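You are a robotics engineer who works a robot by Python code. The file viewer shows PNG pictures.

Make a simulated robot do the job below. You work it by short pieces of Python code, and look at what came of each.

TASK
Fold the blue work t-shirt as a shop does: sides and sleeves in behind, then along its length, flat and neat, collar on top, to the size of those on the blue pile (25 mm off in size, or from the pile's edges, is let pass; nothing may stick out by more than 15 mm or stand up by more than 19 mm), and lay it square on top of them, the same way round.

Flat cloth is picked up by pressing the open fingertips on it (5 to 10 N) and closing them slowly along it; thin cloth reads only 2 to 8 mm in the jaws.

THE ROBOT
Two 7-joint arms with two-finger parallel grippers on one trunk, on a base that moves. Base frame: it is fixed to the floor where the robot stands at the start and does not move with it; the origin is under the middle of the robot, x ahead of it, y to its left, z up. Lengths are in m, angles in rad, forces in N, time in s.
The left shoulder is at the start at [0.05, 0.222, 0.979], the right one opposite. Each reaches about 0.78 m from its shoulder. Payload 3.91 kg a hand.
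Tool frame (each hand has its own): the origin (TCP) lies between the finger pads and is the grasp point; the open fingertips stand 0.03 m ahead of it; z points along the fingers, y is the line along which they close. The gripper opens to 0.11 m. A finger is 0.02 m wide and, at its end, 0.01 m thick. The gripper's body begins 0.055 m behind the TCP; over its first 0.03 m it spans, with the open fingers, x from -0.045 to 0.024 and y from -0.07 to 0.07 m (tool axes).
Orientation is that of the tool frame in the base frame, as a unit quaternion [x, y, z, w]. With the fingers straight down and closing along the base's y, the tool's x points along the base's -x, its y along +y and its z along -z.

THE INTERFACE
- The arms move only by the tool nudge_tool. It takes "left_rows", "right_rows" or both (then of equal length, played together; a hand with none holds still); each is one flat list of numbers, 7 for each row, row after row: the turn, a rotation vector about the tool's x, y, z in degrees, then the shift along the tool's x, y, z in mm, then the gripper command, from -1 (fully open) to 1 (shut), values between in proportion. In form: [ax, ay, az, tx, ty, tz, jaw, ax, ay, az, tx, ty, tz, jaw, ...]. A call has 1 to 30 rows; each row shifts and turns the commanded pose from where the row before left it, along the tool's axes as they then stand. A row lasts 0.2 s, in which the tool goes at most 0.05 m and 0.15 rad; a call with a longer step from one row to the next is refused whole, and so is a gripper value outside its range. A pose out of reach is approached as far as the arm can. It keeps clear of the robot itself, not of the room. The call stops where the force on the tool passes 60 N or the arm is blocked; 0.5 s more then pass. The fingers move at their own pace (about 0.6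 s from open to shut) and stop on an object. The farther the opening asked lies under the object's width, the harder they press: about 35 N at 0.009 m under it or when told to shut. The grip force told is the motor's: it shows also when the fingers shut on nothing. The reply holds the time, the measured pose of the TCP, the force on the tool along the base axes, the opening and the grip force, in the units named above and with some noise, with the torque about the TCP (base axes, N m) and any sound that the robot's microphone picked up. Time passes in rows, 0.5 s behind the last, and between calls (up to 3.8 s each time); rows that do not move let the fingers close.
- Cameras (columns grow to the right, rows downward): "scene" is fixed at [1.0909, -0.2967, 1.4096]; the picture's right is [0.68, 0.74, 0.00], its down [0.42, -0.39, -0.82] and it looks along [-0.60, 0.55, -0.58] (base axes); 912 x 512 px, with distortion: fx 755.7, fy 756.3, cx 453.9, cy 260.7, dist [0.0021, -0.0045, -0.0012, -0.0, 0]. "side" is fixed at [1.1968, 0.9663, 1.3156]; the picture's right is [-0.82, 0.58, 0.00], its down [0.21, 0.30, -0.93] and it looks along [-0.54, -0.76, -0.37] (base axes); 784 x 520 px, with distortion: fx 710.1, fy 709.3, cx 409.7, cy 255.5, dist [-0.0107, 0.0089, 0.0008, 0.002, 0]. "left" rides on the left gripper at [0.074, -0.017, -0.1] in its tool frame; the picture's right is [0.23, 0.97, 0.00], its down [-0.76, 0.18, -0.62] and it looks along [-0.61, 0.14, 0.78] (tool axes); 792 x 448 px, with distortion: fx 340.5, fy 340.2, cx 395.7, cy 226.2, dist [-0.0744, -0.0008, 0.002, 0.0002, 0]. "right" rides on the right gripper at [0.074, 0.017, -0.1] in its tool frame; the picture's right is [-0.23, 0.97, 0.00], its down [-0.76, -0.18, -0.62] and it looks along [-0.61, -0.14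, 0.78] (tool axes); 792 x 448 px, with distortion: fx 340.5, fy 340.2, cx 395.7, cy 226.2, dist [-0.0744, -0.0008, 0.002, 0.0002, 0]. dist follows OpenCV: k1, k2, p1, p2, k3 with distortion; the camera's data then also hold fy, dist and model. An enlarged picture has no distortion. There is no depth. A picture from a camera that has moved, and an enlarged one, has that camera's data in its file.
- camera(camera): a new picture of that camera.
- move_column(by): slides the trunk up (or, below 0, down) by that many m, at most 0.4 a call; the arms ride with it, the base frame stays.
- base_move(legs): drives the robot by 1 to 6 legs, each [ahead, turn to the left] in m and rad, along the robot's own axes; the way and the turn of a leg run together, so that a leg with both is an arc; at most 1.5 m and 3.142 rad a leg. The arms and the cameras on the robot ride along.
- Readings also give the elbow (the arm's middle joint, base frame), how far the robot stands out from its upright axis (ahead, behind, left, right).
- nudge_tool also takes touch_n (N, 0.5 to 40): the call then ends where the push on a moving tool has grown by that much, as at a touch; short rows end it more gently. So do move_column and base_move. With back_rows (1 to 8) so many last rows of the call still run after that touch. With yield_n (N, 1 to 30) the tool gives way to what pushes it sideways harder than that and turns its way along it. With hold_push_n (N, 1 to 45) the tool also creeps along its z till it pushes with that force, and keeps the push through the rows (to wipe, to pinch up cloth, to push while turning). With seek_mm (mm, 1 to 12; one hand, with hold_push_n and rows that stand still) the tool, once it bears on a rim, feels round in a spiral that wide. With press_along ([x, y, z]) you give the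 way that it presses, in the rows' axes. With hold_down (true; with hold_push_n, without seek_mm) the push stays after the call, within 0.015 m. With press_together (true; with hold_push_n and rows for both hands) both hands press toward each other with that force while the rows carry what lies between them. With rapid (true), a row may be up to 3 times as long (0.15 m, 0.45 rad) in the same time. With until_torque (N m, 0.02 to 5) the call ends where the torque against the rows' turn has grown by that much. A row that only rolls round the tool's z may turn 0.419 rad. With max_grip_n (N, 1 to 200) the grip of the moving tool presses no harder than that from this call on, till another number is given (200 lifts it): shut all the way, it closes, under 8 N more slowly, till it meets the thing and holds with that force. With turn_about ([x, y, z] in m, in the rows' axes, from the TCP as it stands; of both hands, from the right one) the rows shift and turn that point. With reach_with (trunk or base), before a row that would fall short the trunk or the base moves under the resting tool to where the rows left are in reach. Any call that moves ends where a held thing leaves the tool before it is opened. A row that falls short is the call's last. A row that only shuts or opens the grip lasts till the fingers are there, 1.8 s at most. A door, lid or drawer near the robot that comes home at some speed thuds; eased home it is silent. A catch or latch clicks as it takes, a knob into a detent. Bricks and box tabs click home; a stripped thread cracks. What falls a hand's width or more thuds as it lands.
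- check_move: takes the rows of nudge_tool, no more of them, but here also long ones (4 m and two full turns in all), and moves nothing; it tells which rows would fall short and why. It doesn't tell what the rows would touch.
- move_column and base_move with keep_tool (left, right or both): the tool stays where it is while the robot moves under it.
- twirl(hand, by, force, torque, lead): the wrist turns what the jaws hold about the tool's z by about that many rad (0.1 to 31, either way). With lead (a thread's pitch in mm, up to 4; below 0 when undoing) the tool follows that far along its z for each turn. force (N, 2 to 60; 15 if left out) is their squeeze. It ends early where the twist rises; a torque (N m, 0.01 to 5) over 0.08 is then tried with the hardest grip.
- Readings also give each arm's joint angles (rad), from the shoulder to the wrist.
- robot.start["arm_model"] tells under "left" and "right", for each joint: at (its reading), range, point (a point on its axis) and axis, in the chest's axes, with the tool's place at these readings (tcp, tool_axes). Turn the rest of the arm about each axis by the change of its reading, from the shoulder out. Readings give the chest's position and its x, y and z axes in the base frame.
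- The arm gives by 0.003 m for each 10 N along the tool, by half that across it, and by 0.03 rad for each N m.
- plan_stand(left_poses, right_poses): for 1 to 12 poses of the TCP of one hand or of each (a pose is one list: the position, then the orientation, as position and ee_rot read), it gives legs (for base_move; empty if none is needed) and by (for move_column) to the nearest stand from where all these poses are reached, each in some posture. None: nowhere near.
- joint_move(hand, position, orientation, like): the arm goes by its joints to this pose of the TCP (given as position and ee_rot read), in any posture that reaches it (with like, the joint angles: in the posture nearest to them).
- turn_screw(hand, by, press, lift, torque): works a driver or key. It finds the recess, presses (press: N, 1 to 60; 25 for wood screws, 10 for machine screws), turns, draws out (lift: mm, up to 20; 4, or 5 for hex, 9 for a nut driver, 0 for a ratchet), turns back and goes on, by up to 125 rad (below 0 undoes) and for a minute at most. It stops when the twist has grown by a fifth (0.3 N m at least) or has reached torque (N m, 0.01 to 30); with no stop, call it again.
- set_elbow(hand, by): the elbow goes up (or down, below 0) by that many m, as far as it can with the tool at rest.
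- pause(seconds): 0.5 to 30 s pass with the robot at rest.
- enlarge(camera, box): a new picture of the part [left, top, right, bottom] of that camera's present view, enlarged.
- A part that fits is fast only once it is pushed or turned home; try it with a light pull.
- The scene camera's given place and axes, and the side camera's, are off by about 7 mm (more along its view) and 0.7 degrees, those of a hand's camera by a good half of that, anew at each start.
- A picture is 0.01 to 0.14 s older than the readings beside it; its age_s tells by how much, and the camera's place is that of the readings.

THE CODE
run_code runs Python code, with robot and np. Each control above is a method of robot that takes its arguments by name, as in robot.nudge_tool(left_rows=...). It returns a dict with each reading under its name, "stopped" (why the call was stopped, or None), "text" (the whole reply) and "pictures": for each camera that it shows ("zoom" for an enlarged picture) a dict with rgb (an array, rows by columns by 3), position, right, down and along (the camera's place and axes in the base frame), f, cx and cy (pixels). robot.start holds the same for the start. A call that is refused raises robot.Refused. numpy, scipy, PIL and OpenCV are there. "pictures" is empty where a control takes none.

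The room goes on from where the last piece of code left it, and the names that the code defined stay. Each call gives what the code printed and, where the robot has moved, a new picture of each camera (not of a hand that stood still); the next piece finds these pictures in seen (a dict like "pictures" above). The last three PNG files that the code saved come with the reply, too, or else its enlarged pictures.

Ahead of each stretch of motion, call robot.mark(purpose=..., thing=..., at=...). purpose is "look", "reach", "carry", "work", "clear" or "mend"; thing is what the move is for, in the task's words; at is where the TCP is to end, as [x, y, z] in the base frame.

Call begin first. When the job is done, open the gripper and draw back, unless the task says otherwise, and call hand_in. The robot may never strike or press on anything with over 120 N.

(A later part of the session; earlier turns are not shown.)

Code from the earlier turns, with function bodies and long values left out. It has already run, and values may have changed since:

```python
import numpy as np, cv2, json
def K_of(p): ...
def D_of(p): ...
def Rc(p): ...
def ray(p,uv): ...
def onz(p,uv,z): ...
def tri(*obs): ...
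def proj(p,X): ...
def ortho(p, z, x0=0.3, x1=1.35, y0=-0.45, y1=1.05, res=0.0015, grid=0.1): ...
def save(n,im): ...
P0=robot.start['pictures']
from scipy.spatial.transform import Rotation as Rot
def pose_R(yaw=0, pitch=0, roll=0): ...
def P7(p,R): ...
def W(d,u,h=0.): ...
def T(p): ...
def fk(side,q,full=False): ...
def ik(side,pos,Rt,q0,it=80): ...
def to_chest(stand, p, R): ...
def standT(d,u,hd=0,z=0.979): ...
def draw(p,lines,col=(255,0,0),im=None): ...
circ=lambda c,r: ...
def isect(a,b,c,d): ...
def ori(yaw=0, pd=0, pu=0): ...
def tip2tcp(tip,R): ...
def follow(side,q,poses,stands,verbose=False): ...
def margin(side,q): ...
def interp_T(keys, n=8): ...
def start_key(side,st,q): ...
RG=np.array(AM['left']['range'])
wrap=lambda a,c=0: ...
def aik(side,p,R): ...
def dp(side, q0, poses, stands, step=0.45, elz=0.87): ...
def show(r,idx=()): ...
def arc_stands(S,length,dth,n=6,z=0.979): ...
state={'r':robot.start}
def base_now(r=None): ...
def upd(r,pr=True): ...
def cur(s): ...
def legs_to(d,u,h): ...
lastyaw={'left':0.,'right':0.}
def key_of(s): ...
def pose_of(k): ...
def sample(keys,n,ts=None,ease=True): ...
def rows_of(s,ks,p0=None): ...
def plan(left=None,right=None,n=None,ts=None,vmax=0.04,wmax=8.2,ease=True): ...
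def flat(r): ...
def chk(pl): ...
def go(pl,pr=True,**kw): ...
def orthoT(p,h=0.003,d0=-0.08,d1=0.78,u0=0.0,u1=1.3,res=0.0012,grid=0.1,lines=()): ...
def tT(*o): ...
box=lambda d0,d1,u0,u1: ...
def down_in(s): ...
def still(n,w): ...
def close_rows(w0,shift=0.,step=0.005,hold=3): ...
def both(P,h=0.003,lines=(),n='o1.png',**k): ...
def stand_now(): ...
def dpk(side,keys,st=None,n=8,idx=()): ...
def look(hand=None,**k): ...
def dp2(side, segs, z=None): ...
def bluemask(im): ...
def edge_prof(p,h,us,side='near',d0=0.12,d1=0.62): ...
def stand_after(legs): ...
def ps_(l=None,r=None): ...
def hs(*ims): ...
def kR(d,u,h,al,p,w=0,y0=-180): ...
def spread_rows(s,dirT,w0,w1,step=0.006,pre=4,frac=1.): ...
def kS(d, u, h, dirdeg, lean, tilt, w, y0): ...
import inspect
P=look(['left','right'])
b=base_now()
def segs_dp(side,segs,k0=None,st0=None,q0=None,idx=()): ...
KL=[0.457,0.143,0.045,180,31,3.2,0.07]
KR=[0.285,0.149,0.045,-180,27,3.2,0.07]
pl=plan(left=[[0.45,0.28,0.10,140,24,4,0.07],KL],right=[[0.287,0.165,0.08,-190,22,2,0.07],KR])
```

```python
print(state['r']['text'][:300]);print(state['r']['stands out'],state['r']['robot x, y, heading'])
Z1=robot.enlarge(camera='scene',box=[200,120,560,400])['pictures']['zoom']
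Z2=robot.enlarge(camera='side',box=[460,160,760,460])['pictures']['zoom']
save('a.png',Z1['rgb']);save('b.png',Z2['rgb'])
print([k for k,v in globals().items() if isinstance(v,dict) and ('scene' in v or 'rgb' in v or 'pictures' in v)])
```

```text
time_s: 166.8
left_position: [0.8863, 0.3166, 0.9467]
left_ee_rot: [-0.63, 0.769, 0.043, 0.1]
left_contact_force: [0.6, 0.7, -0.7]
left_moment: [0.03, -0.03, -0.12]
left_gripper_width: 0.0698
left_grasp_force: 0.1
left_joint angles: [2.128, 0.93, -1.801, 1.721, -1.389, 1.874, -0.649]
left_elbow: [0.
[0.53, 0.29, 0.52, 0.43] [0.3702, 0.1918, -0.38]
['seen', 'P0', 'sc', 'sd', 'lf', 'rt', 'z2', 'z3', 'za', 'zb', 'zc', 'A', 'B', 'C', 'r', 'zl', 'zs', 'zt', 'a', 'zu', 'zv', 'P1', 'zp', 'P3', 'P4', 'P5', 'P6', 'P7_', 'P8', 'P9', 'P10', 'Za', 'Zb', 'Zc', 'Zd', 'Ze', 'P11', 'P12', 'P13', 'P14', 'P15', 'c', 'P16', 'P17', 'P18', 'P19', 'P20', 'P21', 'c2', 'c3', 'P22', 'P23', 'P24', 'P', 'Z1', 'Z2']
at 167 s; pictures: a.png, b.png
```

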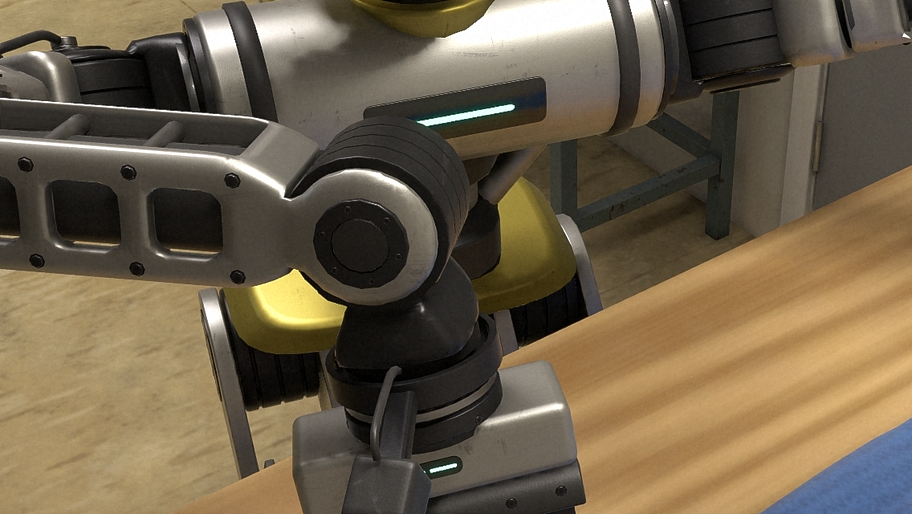

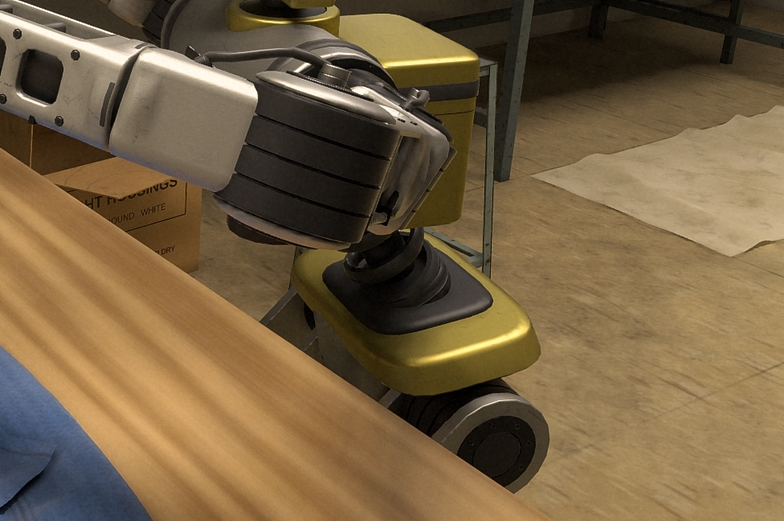

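```python
ims=[]
for n in ['P0','P1','P3','P5','P10','P15']:
    v=globals()[n];print(n,list(v.keys()))
save('a.png',np.vstack([P0['scene']['rgb'],np.pad(P0['side']['rgb'],((0,0),(0,128),(0,0)))]))
print(robot.start['text'][:2500])
```

```text
P0 ['scene', 'right', 'left', 'side']
P1 ['scene', 'right', 'left', 'side']
P3 ['scene', 'right', 'left', 'side']
P5 ['scene', 'right', 'left', 'side']
P10 ['scene', 'right', 'left', 'side']
P15 ['scene', 'right', 'left', 'side']
time_s: 0.0
left_position: [0.4779, 0.2911, 1.0959]
left_ee_rot: [0.0, 1.0, 0.001, 0.0]
left_contact_force: [0.0, 0.0, 0.0]
left_moment: [0.0, 0.0, 0.0]
left_gripper_width: 0.11
left_grasp_force: 0.0
left_joint angles: [2.499, 0.541, -2.243, 1.019, -0.873, 1.892, -2.819]
left_elbow: [0.218, 0.362, 1.183]
right_position: [0.4565, -0.0637, 1.064]
right_ee_rot: [0.0, 1.0, 0.0, 0.0]
right_contact_force: [0.0, 0.0, 0.0]
right_moment: [0.0, 0.0, 0.0]
right_gripper_width: 0.11
right_grasp_force: 0.1
right_joint angles: [2.436, 0.175, -2.075, 1.134, -0.691, 1.71, -2.346]
right_elbow: [0.249, -0.257, 1.199]
trunk travel left (down, up): [-0.221, 0.261]
robot x, y, heading: [-0.0017, -0.0007, -0.001]
stands out: [0.52, 0.29, 0.43, 0.33]
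chest position: [0.0, -0.0, 0.9794]
chest axes: [[1.0, 0.0, 0.0], [0.0, 1.0, 0.0], [0.0, 0.0, 1.0]]
at 167 s; pictures: a.png
```

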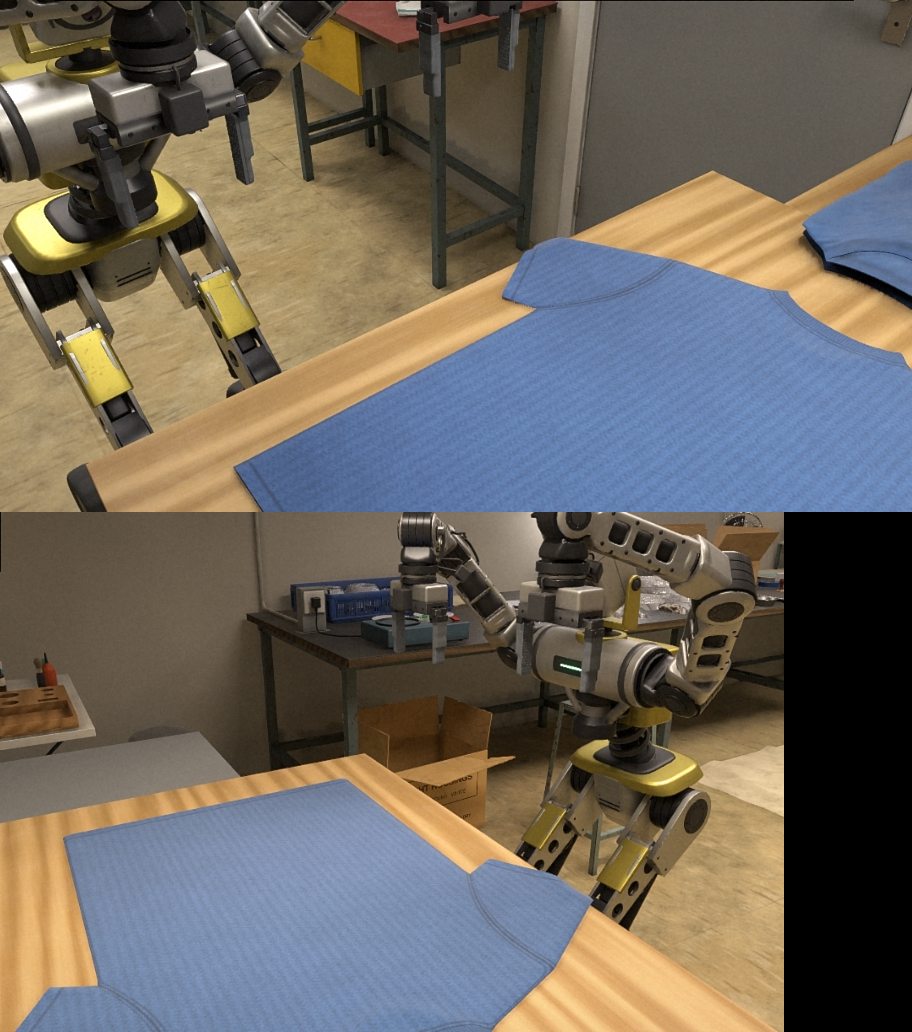

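```python
s0,d0_=P0['scene'],P0['side']
for n,a_,b_ in[('L knee',(262,368),(612,392)),('R knee',(128,430),(533,345)),('L thigh plate',(228,305),(622,352)),('R thigh plate',(95,365),(545,315)),('cover FL',(188,205),(668,278)),('cover FR',(30,262),(578,250))]:
    x,e=tri((s0,a_),(d0_,b_));print(n,x.round(3),e)
save('a.png',np.vstack([P0['left']['rgb'],P0['right']['rgb']]))
def crop(p,box,k=3): 
    l,t,r_,b_=box;return cv2.resize(p['rgb'][t:b_,l:r_],None,fx=k,fy=k,interpolation=cv2.INTER_CUBIC)
save('b.png',crop(d0_,(480,80,760,440)));save('c.png',crop(s0,(0,40,320,460)))
```

```text
L knee [0.089 0.137 0.461] [0.019, 0.019]
R knee [ 0.08  -0.109  0.467] [0.0149, 0.0149]
L thigh plate [0.035 0.124 0.557] [0.0038, 0.0038]
R thigh plate [ 0.026 -0.113  0.551] [0.0067, 0.0067]
cover FL [-0.077  0.137  0.71 ] [0.0051, 0.0051]
cover FR [-0.093 -0.129  0.695] [0.013, 0.013]
at 167 s; pictures: a.png, b.png, c.png
```

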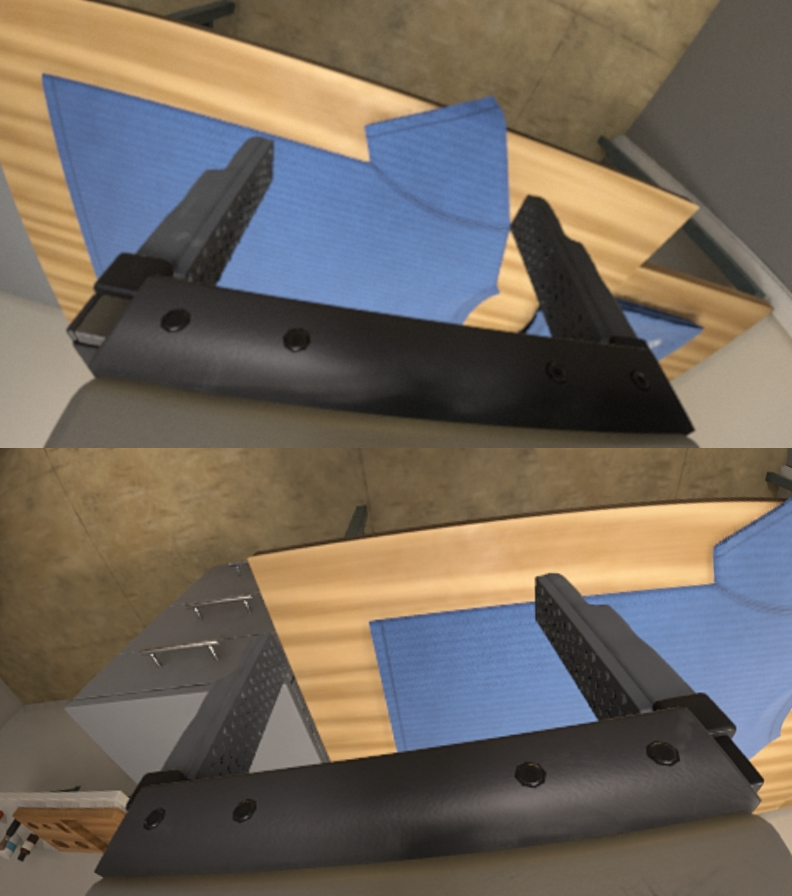

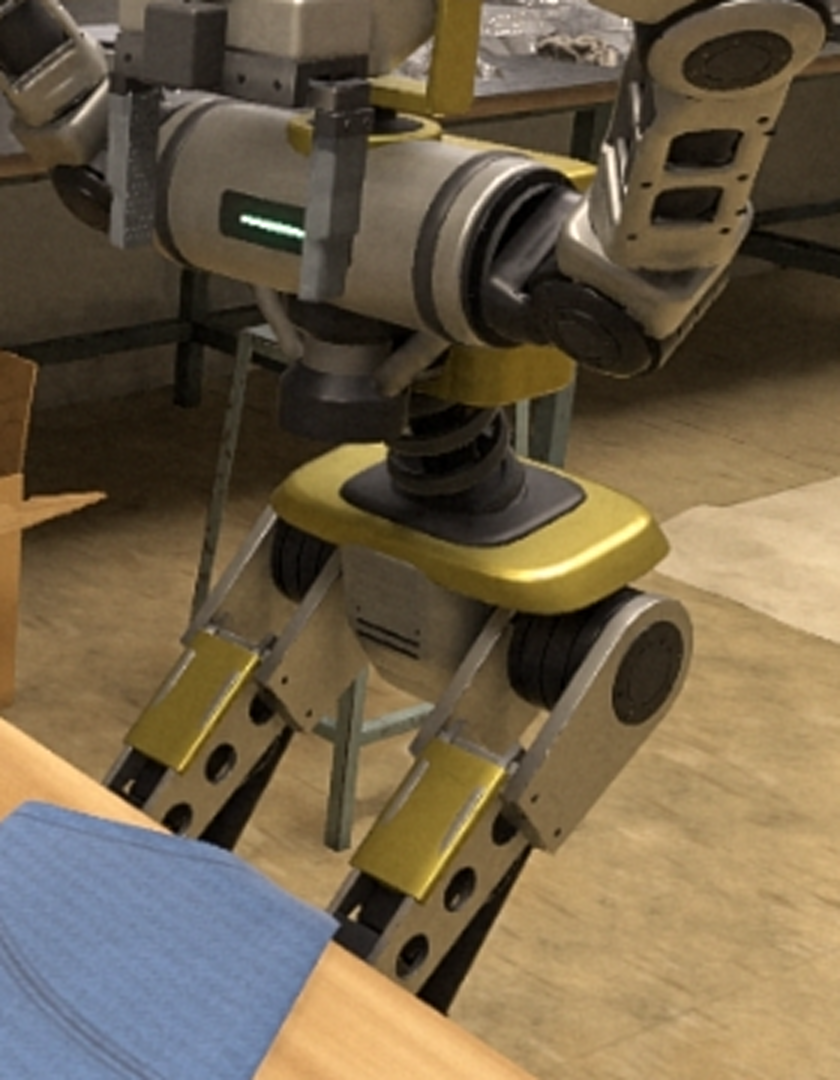

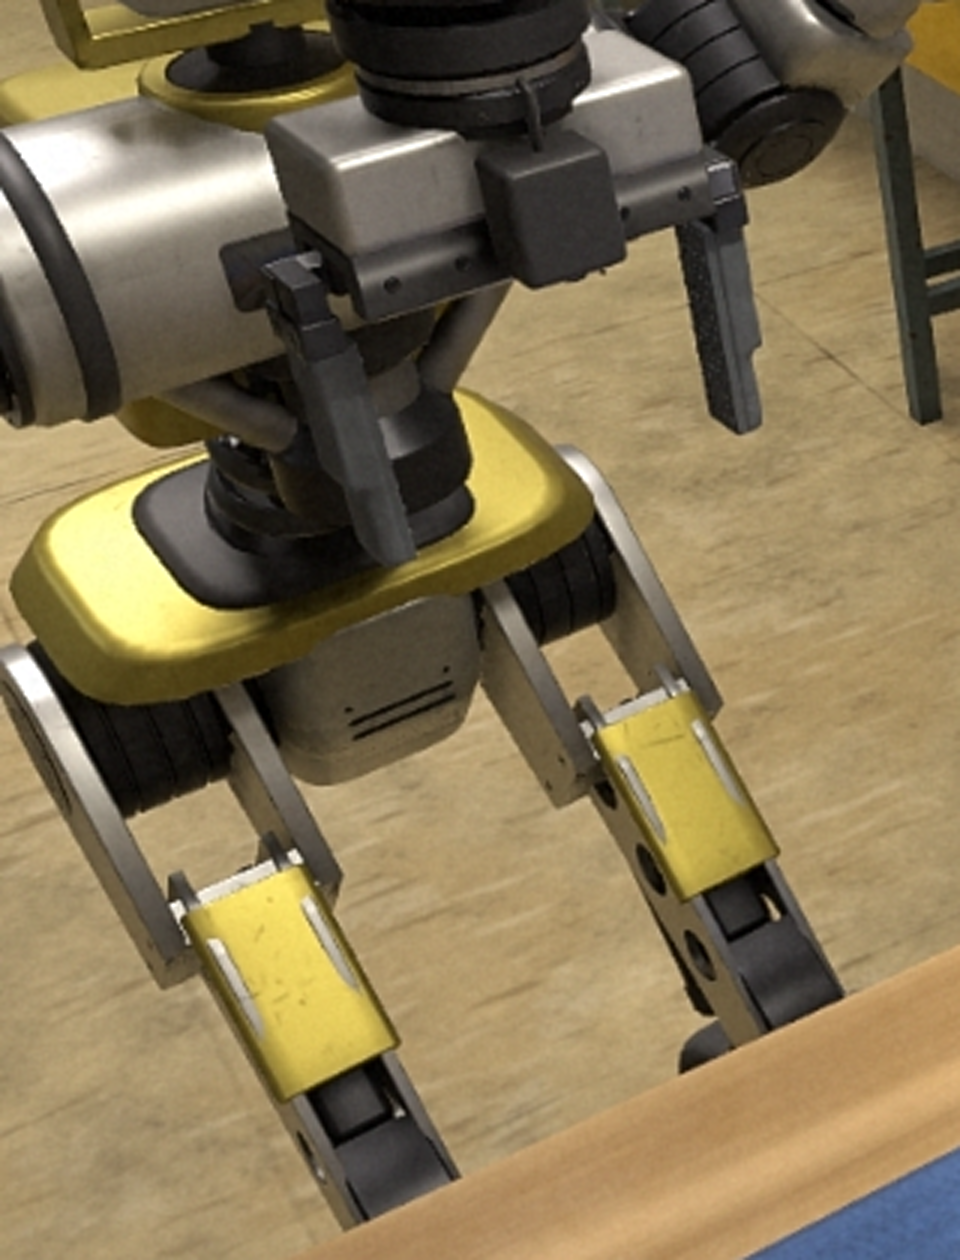

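```python
l0,r0=P0['left'],P0['right']
print('right foot tip',tT((l0,(232,8)),(r0,(360,60))), T(onz(l0,(232,8),0.03)).round(3),T(onz(r0,(360,60),0.03)).round(3),T(onz(r0,(355,88),0.03)).round(3),T(onz(l0,(170,18),0.03)).round(3))
print('left foot',T(onz(l0,(602,140),0.03)).round(3),T(onz(l0,(640,170),0.03)).round(3),T(onz(r0,(770,35),0.03)).round(3),T(onz(l0,(740,260),0.03)).round(3))
save('a.png',np.vstack([orthoT(l0,-0.78,d0=-0.6,d1=0.5,u0=-0.3,u1=1.7,res=0.002),orthoT(r0,-0.78,d0=-0.6,d1=0.5,u0=-0.3,u1=1.7,res=0.002)]))
ims=[]
for n in ['P1','P3','P4','P5','P6','P8']:
    v=globals()[n];ims.append(np.hstack([v['left']['rgb'],v['right']['rgb']])[::2,::2] if 'left' in v and 'right' in v else np.zeros((224,792,3),np.uint8))
save('b.png',np.vstack(ims))
```

```text
right foot tip (array([ 0.1506,  0.0227, -0.8728]), [0.0033, 0.0033]) [ 0.133  0.061 -0.771] [ 0.127  0.035 -0.771] [ 0.21   0.003 -0.771] [ 0.213 -0.13  -0.771]
left foot [ 0.133  1.399 -0.771] [ 0.183  1.637 -0.771] [ 0.149  1.402 -0.771] [ 0.404  2.596 -0.771]
at 167 s; pictures: a.png, b.png
```

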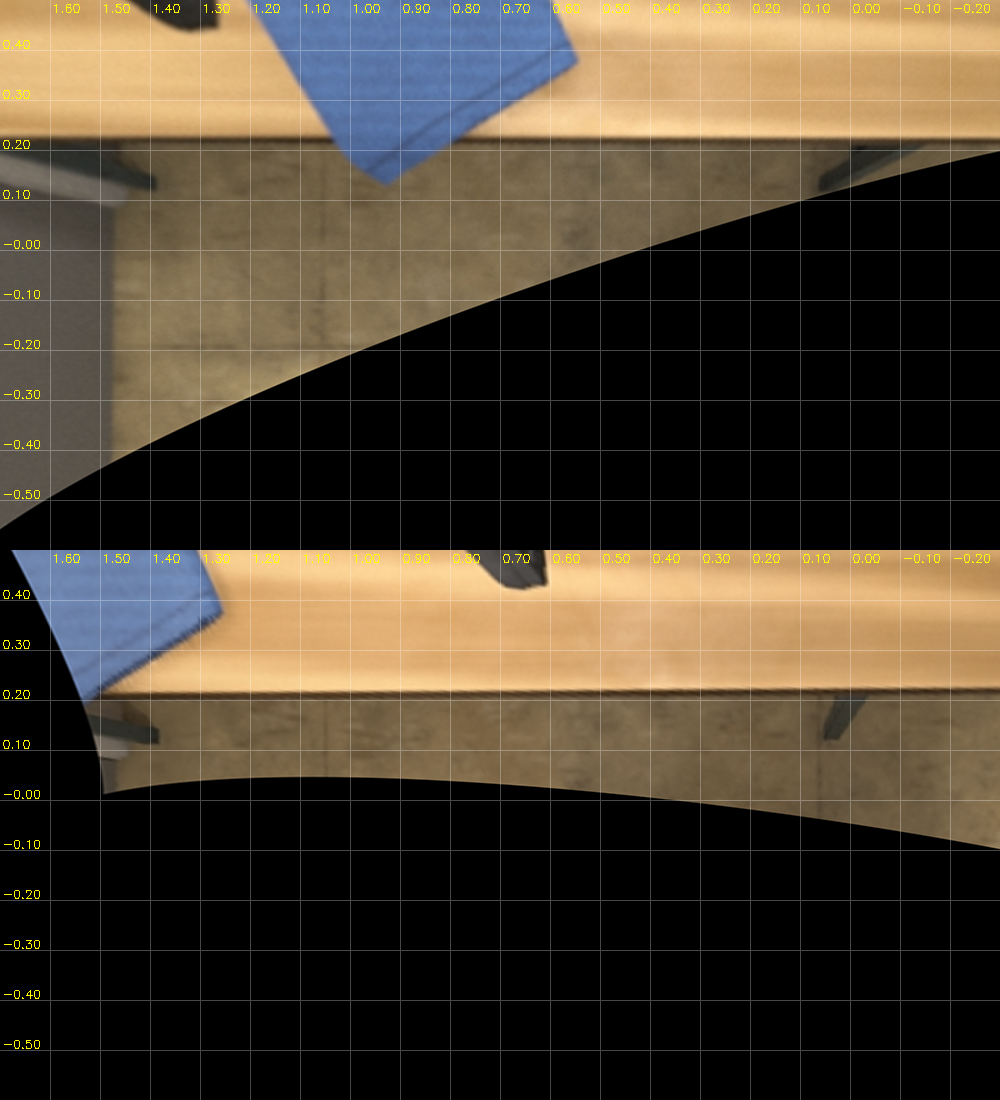

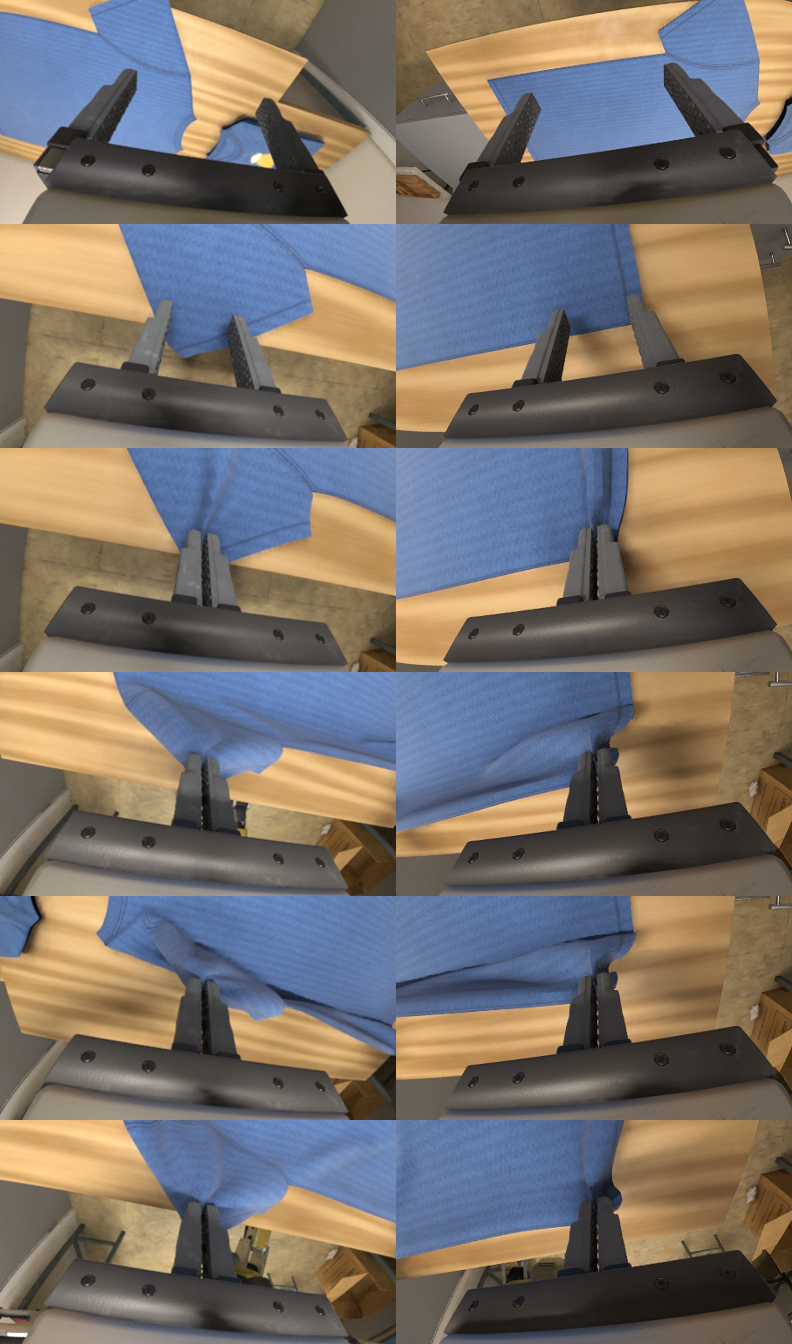

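```python
print('waist',[ (x.round(3),e) for x,e in [tri((s0,(135,200)),(d0_,(585,215))),tri((s0,(135,212)),(d0_,(587,225)))]])
for dd,uu,h1 in((-0.16,0.423,-28),(-0.16,0.423,-34),(-0.17,0.427,-34)):
  for h2 in(10,15):
    for z in (0.979,1.03):
        pl_,pr_=33,27
        st0=standT(dd,uu,h1,z)
        k0=[0.42,0.44,0.116,70,8,10]
        L=[('arm',[[0.45,0.28,0.10,140,24,4],[0.457,0.143,0.045,180,pl_,3],[0.457,0.143,0.005,180,pl_,3],[0.457,0.47,0.205,180,pl_+10,0]]),('keep',(0,h2-h1)),('arm',[[0.46,0.69,0.02,180,pl_,0]])]
        Rr=[('arm',[[0.285,0.15,0.05,-180,pr_,3],[0.285,0.15,0.005,-180,pr_,3],[0.285,0.47,0.205,-180,pr_+8,10]]),('keep',(0,h2-h1)),('arm',[[0.288,0.69,0.02,-180,pr_,12]])]
        print(dd,h1,h2,z,'L',segs_dp('left',L,k0=k0,st0=st0)['s'],'| R',segs_dp('right',Rr,st0=st0)['s'])
```

```text
waist [(array([0.064, 0.009, 0.84 ]), [0.0011, 0.0011]), (array([0.053, 0.007, 0.815]), [0.0011, 0.0011])]
-0.16 -28 10 0.979 L False 18 jump 0.534 | R True 0.14 0.507 0.38 (i31/32 j2)
-0.16 -28 10 1.03 L False 18 jump 0.533 | R True 0.14 0.506 0.355 (i31/32 j2)
-0.16 -28 15 0.979 L False 18 jump 0.534 | R True 0.15 0.49 0.364 (i17/32 j2)
-0.16 -28 15 1.03 L False 18 jump 0.533 | R True 0.15 0.49 0.338 (i17/32 j2)
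-0.16 -34 10 0.979 L True 0.41 0.559 0.371 (i0/38 j3) | R True 0.05 0.507 0.38 (i17/32 j2)
-0.16 -34 10 1.03 L True 0.44 0.558 0.348 (i0/38 j6) | R True 0.05 0.506 0.355 (i17/32 j2)
-0.16 -34 15 0.979 L True 0.27 0.559 0.371 (i31/38 j2) | R True 0.05 0.503 0.364 (i17/32 j2)
-0.16 -34 15 1.03 L True 0.31 0.558 0.348 (i31/38 j2) | R True 0.05 0.49 0.338 (i17/32 j2)
-0.17 -34 10 0.979 L True 0.37 0.568 0.381 (i31/38 j2) | R False 0 jump 0.495
-0.17 -34 10 1.03 L False 18 jump 0.519 | R True 0.04 0.508 0.359 (i17/32 j2)
-0.17 -34 15 0.979 L True 0.22 0.568 0.381 (i31/38 j2) | R False 0 jump 0.495
-0.17 -34 15 1.03 L False 18 jump 0.519 | R True 0.04 0.491 0.342 (i17/32 j2)
at 167 s; pictures: none, as the robot has not moved
```

```python
robot.mark(purpose='reach',thing='hem of the blue t-shirt',at=[float(v) for v in W(0.44,0.145,0.03)])
r=upd(robot.base_move(legs=[[-0.027,float(np.radians(-30-base_now()[2]))]],keep_tool='right'))
print(key_of('left').round(3),key_of('right').round(3))
KL=[0.457,0.143,0.045,180,32,3.2,0.07];KR=[0.285,0.149,0.045,-180,28,3.2,0.07]
pl=plan(left=[[0.44,0.26,0.10,135,25,4,0.07],KL],right=[[0.287,0.165,0.08,-190,22,2,0.07],KR]);chk(pl)
```

```text
t 169.8 stopped None base [ -0.161   0.428 -30.407] chest z 0.9781
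  left tip [0.3721 0.476  0.1162] w 0.0698 g 0.0 F [0.2, 0.9, 0.5] q [2.121, 0.932, -1.792, 1.723, -1.393, 1.88, -0.648]
  right tip [0.2902 0.188  0.1078] w 0.0698 g 0.1 F [-1.4, -0.5, -0.5] q [2.04, 0.19, -1.765, 1.354, -1.262, 1.361, 1.045]
[ 0.372  0.476  0.116 70.057  7.263 10.129  0.07 ] [   0.29     0.188    0.108 -204.969   15.532   -0.571    0.07 ]
check 20 every row is in reach
at 170 s; pictures: scene, left, side
```

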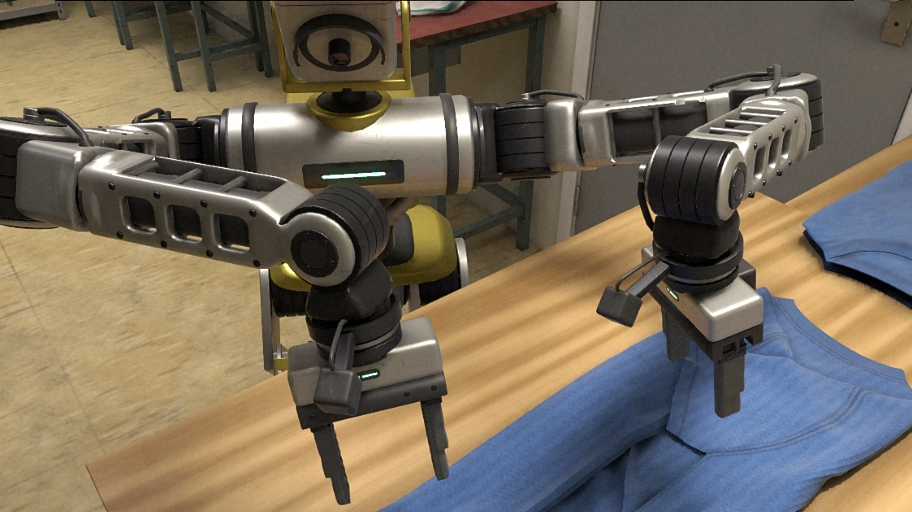

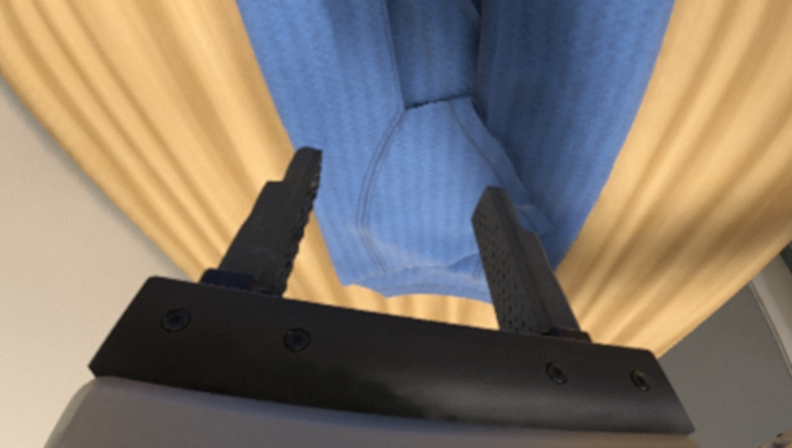

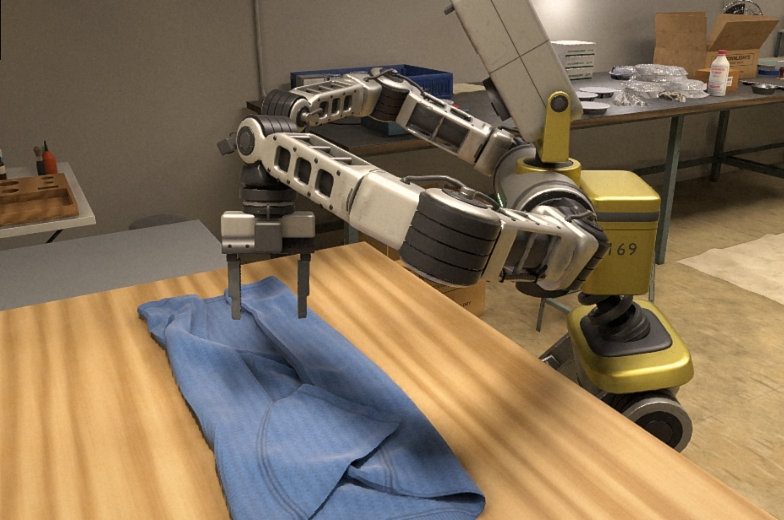

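```python
pc=plan(left=[[0.44,0.26,0.10,135,25,4,0.07],KL,[0.457,0.178,0.005,180,32,3.2,0],[0.457,0.32,0.15,180,38,2,0],[0.457,0.45,0.215,180,42,2,0]],
        right=[[0.287,0.165,0.08,-190,22,2,0.07],KR,[0.285,0.18,0.005,-180,28,3.2,0],[0.285,0.32,0.15,-180,33,6,0],[0.285,0.45,0.215,-180,36,10,0]],n=30);t=chk(pc)
if 'every row' in t:
    r=go(pl)
```

```text
check 30 left hand would fall short: row 14, 15, 16 (row 14: the arm would meet the other arm; short by 0.013 m and 0.0 rad; another posture of the arm reaches the last pose; with reach_with the robot looks for a place from which the rows are in reach)
right hand would fall short: row 19, 20 (row 19: the arm would meet the other arm; short by 0.015 m and 0.0 rad; another posture of the arm reaches the last pose; with reach_with the robot looks for a place from which the rows are in reach)
at 170 s; pictures: scene, side
```

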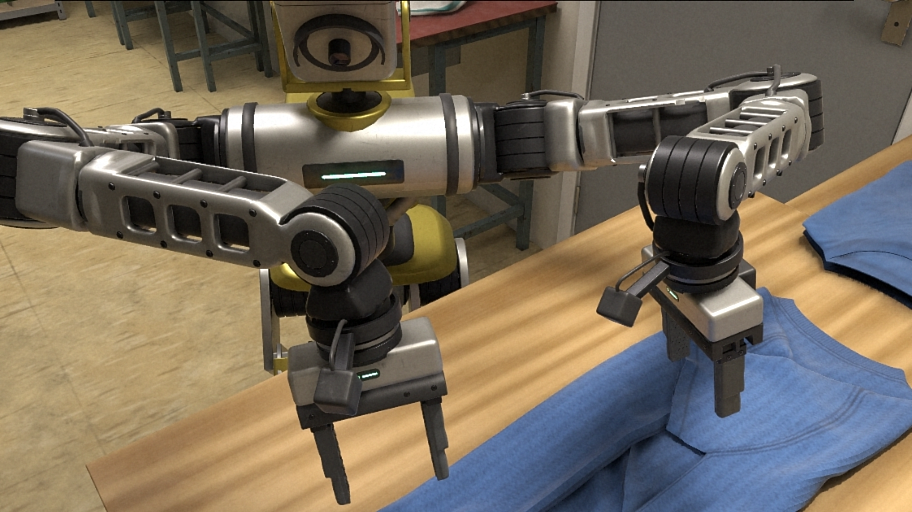

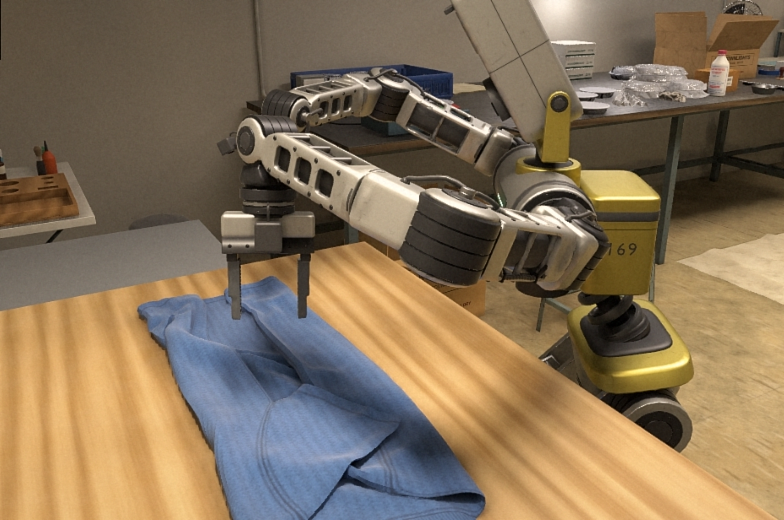

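```python
def lastrow(KL,KR,n=26):
    pc=plan(left=[[0.44,0.26,0.10,135,25,4,0.07],KL,KL],right=[[0.287,0.165,0.08,(KR[3]-205)/2,25,2,0.07],KR,KR],n=n)
    return robot.check_move(**{s+'_rows':flat(r) for s,r in pc['rows'].items()})['text']
for pl_,pr_,yr in((32,28,-180),(32,32,-180),(32,36,-180),(32,40,-180),(32,28,0),(32,20,0),(32,15,0)):
    print(pl_,pr_,yr,lastrow([0.457,0.178,0.005,180,pl_,3.2,0.07],[0.285,0.18,0.005,yr,pr_,3.2,0.07])[:170].replace('\n',' | '))
```

```text
32 28 -180 every row is in reach
32 32 -180 every row is in reach
32 36 -180 every row is in reach
32 40 -180 every row is in reach
32 28 0 every row is in reach
32 20 0 every row is in reach
32 15 0 every row is in reach
at 170 s; pictures: scene, side
```

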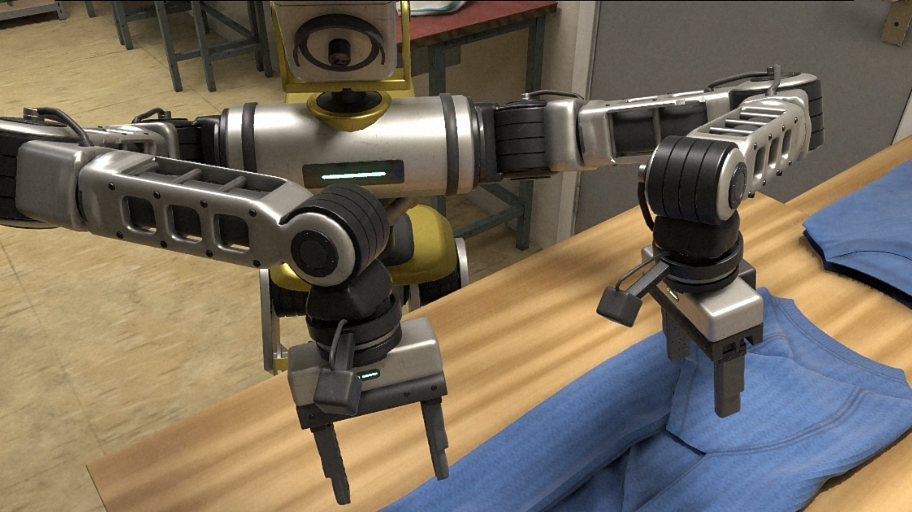

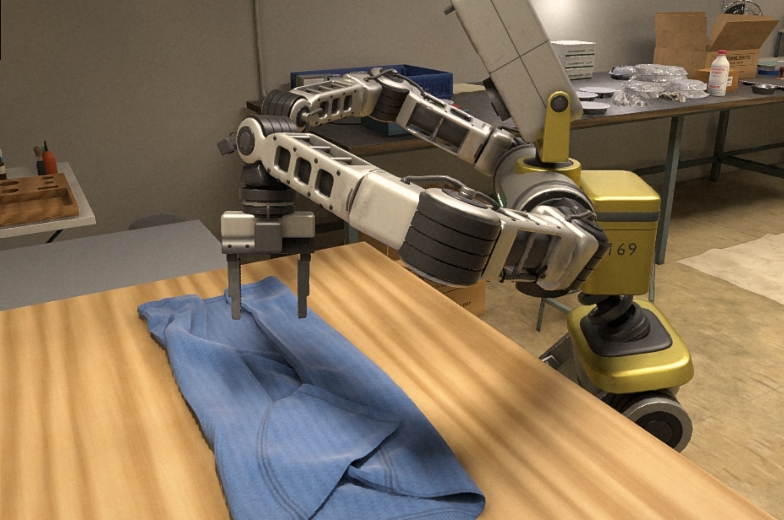

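```python
def probe(KL,KR,viaL=([0.44,0.26,0.10,135,25,4,0.07],),gaps=(0,0.01,0.02,0.03,0.04,0.05,0.06,0.08)):
    for g in gaps:
        K2=list(KR);K2[0]+=g;K1=list(KR);K1[0]-=0.06
        pc=plan(left=list(viaL)+[KL,KL,KL],right=[[0.23,(0.19+KR[1])/2,0.11,(KR[3]-205)/2,25,2,0.07]]*len(viaL)+[K1,KR,K2],n=28)
        t=robot.check_move(**{s+'_rows':flat(r) for s,r in pc['rows'].items()})['text']
        if 'every' not in t: return g,t[:110]
    return 'ok>0.08'
for pl_,pr_,yr in((32,28,-180),(32,34,-180),(32,40,-180),(32,28,0),(32,34,0)):
    print(pl_,pr_,yr,probe([0.457,0.178,0.005,180,pl_,3.2,0.0],[0.285,0.18,0.005,yr,pr_,3.2,0.0]))
for pl_,pr_,yr in((40,36,-180),(40,44,-180),(40,40,0)):
    print('apex',pl_,pr_,yr,probe([0.457,0.45,0.215,180,pl_,0,0.0],[0.285,0.45,0.215,yr,pr_,10,0.0],viaL=([0.44,0.46,0.16,130,25,4,0.07],)))
```

```text
32 28 -180 (0.01, 'right hand would fall short: row 21, 22, 23, 24, 25, 26, 27, 28 (row 21: the arm would meet the other arm; sho')
32 34 -180 (0.03, 'right hand would fall short: row 24, 25, 26, 27, 28 (row 24: the arm would meet the other arm; short by 0.003 ')
32 40 -180 (0.04, 'right hand would fall short: row 28 (row 28: the arm would meet the other arm; short by 0.003 m and 0.0 rad; a')
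32 28 0 (0.08, 'right hand would fall short: row 27, 28 (row 27: the arm would meet the other arm; short by 0.006 m and 0.0 ra')
32 34 0 ok>0.08
apex 40 36 -180 (0.04, 'right hand would fall short: row 27, 28 (row 27: the arm would meet the other arm; short by 0.005 m and 0.0 ra')
apex 40 44 -180 (0.08, 'right hand would fall short: row 26, 27, 28 (row 26: the arm would meet the other arm; short by 0.008 m and 0.')
apex 40 40 0 (0.08, 'right hand would fall short: row 27, 28 (row 27: the arm would meet the other arm; short by 0.009 m and 0.0 ra')
at 170 s; pictures: scene, side
```

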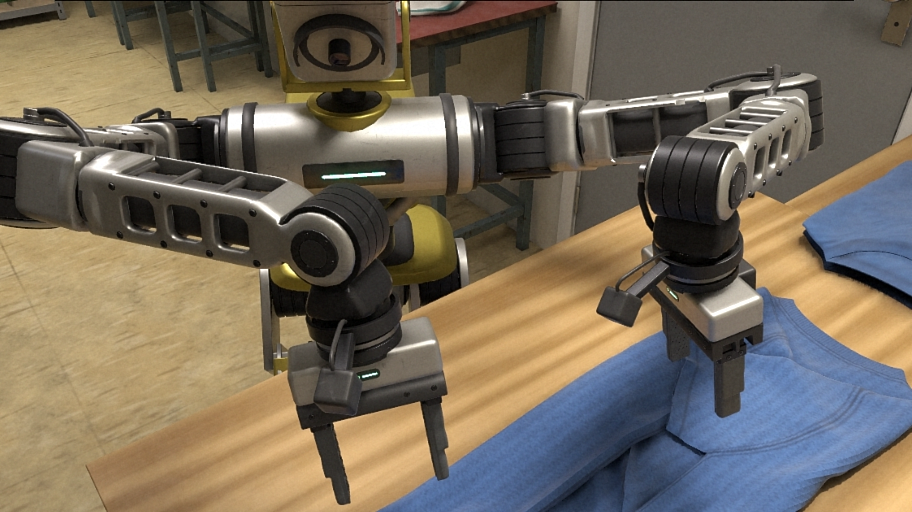

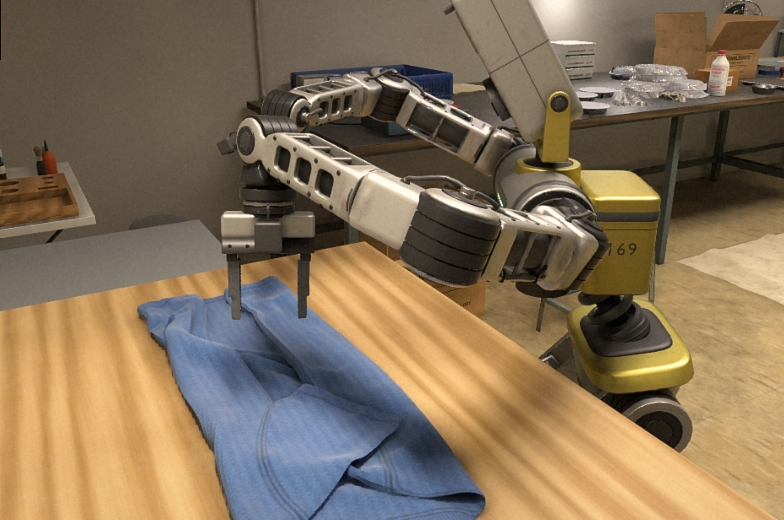

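```python
def spheres(side,p,R,elw,st):
    s=1 if side=='left' else -1
    Rz=Rot.from_euler('z',st[2]).as_matrix();c=np.array([st[0],st[1],st[3]]);sh=c+Rz@np.array([0.05,s*0.2222,0])
    w=p-0.19*R[:,2];P_=[];r_=[];nm=[]
    for t in np.linspace(0,1,7): P_.append(sh+(elw-sh)*t);r_.append(0.055);nm.append('upper')
    for t in np.linspace(0,1,9): P_.append(elw+(w-elw)*t);r_.append(0.05 if t<0.3 else 0.042);nm.append('fore')
    P_.append(w);r_.append(0.055);nm.append('wrist')
    for loc,r,n in[((0,0,-0.15),0.045,'flange'),((0,0,-0.12),0.045,'flange'),((-0.01,0,-0.085),0.036,'body'),((-0.01,0.04,-0.08),0.036,'body'),((-0.01,-0.04,-0.08),0.036,'body'),((0.078,-0.017*s,-0.108),0.03,'cam'),((0,0,-0.02),0.015,'fing'),((0,0,0.015),0.015,'fing')]:
        P_.append(p+R@np.array(loc));r_.append(r);nm.append(n)
    return np.array(P_),np.array(r_),nm
def clear(rl,rr,il,ir):
    o=[]
    for side,r,i in(('left',rl,il),('right',rr,ir)):
        st=r['ss'][i];Rz=Rot.from_euler('z',st[2]).as_matrix();elw=Rz@r['el'][i]+np.array([st[0],st[1],st[3]]);o.append(spheres(side,*r['ps'][i],elw,st))
    Dm=np.linalg.norm(o[0][0][:,None]-o[1][0][None],axis=2)-o[0][1][:,None]-o[1][1][None];i,j=np.unravel_index(Dm.argmin(),Dm.shape)
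    return round(float(Dm.min()),3),o[0][2][i]+'-'+o[1][2][j]
def two(L,Rr,**k):
    a=segs_dp('left',L,**k.get('l',{}));b=segs_dp('right',Rr,**k.get('r',{}));s='L '+a['s']+' | R '+b['s']
    if a['ok'] and b['ok']: s+='\n     clr '+' '.join(str(clear(a,b,i,j)) for i,j in zip(a['marks'],b['marks']))
    print(s);return a,b
A_=lambda *k:('arm',[list(x) for x in k])
for yr,pr_ in((-180,28),(-180,38),(0,28)):
  for h2 in(8,14):
    print(yr,pr_,h2)
    L=[A_([0.42,0.36,0.10,100,15,6],[0.44,0.26,0.10,135,25,4],[0.457,0.143,0.045,180,32,3],[0.457,0.178,0.005,180,32,3]),A_([0.457,0.32,0.15,180,37,0],[0.457,0.47,0.205,180,41,0]),('keep',(0,(h2+30)/2)),('keep',(0,(h2+30)/2)),A_([0.457,0.58,0.11,180,36,0]),A_([0.46,0.69,0.02,180,32,0])]
    Rr=[A_([0.287,0.17,0.1,(2*-205+yr)/3,20,2],[0.287,0.17,0.08,(-205+2*yr)/3,25,2],[0.285,0.15,0.05,yr,pr_,3],[0.285,0.18,0.005,yr,pr_,3]),A_([0.285,0.32,0.15,yr,pr_+3,7],[0.285,0.47,0.205,yr,pr_+4,12]),('keep',(0,(h2+30)/2)),('keep',(0,(h2+30)/2)),A_([0.286,0.58,0.11,yr,pr_,14]),A_([0.288,0.69,0.02,yr,pr_-4,16])]
    a,b_=two(L,Rr)
    if b_['ok']: print('     qR end',b_['q'][-1].round(2),'el',b_['el'][-1].round(2),'qL',a['q'][-1].round(2),a['el'][-1].round(2))
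```

```text
-180 28 8
L True 0.22 0.58 0.392 (i17/64 j2) | R True 0.12 0.504 0.39 (i35/64 j2)
     clr (-0.025, 'wrist-cam') (-0.025, 'wrist-cam') (-0.025, 'wrist-cam') (-0.025, 'wrist-cam') (-0.015, 'wrist-cam') (-0.005, 'wrist-cam')
     qR end [ 1.87 -0.27 -1.8   1.21 -1.64  1.13  1.69] el [ 0.32 -0.12  0.08] qL [ 1.71  0.59 -1.69  1.33 -1.79  1.1   0.69] [0.31 0.37 0.03]
-180 28 14
L True 0.22 0.58 0.392 (i17/64 j2) | R True 0.12 0.5 0.371 (i35/64 j2)
     clr (-0.025, 'wrist-cam') (-0.025, 'wrist-cam') (-0.025, 'wrist-cam') (-0.025, 'wrist-cam') (-0.015, 'wrist-cam') (-0.005, 'wrist-cam')
     qR end [ 1.95 -0.15 -1.9   1.34 -1.59  1.08  1.78] el [ 0.32 -0.16  0.1 ] qL [ 1.69  0.4  -1.67  1.18 -1.76  1.08  0.61] [0.33 0.32 0.03]
-180 38 8
L True 0.22 0.58 0.392 (i17/64 j2) | R True 0.15 0.487 0.36 (i63/64 j2)
     clr (0.0, 'wrist-cam') (-0.006, 'wrist-cam') (-0.006, 'wrist-cam') (-0.006, 'wrist-cam') (0.003, 'wrist-cam') (0.011, 'wrist-cam')
     qR end [ 1.6  -0.25 -1.54  1.32 -2.18  1.41  1.75] el [ 0.33 -0.13  0.01] qL [ 1.71  0.59 -1.69  1.33 -1.79  1.1   0.69] [0.31 0.37 0.03]
-180 38 14
L True 0.22 0.58 0.392 (i17/64 j2) | R True 0.18 0.48 0.341 (i35/64 j2)
     clr (0.0, 'wrist-cam') (-0.006, 'wrist-cam') (-0.006, 'wrist-cam') (-0.006, 'wrist-cam') (0.003, 'wrist-cam') (0.011, 'wrist-cam')
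     qR end [ 1.94 -0.17 -1.9   1.43 -1.84  1.15  1.98] el [ 0.32 -0.15  0.1 ] qL [ 1.69  0.4  -1.67  1.18 -1.76  1.08  0.61] [0.33 0.32 0.03]
0 28 8
L True 0.22 0.58 0.392 (i17/64 j2) | R True 0.12 0.504 0.39 (i35/64 j2)
     clr (0.035, 'fore-body') (0.01, 'fore-body') (0.002, 'fore-body') (-0.013, 'fore-body') (0.001, 'fore-body') (0.009, 'fore-body')
     qR end [ 1.87 -0.27 -1.8   1.21 -1.64  1.13 -1.46] el [ 0.32 -0.12  0.08] qL [ 1.71  0.59 -1.69  1.33 -1.79  1.1   0.69] [0.31 0.37 0.03]
0 28 14
L True 0.22 0.58 0.392 (i17/64 j2) | R True 0.12 0.5 0.371 (i35/64 j2)
     clr (0.035, 'fore-body') (0.01, 'fore-body') (0.001, 'fore-body') (-0.018, 'fore-body') (-0.003, 'fore-body') (0.006, 'fore-body')
     qR end [ 1.95 -0.15 -1.9   1.34 -1.59  1.08 -1.36] el [ 0.32 -0.16  0.1 ] qL [ 1.69  0.4  -1.67  1.18 -1.76  1.08  0.61] [0.33 0.32 0.03]
at 170 s; pictures: none, as the robot has not moved
```

```python
KL=[0.457,0.143,0.04,180,34,3.2,0.07];KR=[0.285,0.149,0.04,-180,40,3.2,0.07]
pl=plan(left=[[0.445,0.26,0.10,135,25,3,0.07],KL],right=[[0.28,0.16,0.07,-188,33,3,0.07],KR]);t=chk(pl)
if 'every row' in t:
    robot.mark(purpose='reach',thing='hem of the blue t-shirt',at=[float(v) for v in pose_of(KL)[0]])
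    r=go(pl)
```

```text
check 20 every row is in reach
t 174.2 stopped None base [ -0.161   0.428 -30.407] chest z 0.9773
  left tip [0.4575 0.1427 0.0396] w 0.0698 g 0.0 F [-0.3, 1.4, 1.1] q [1.744, -0.157, -1.88, 0.538, -1.772, 1.396, 1.248]
  right tip [0.285  0.1497 0.0397] w 0.0698 g 0.0 F [-1.2, 1.1, -0.6] q [1.916, 0.543, -1.878, 1.868, -1.855, 0.857, 0.977]
at 174 s; pictures: scene, right, left, side
```

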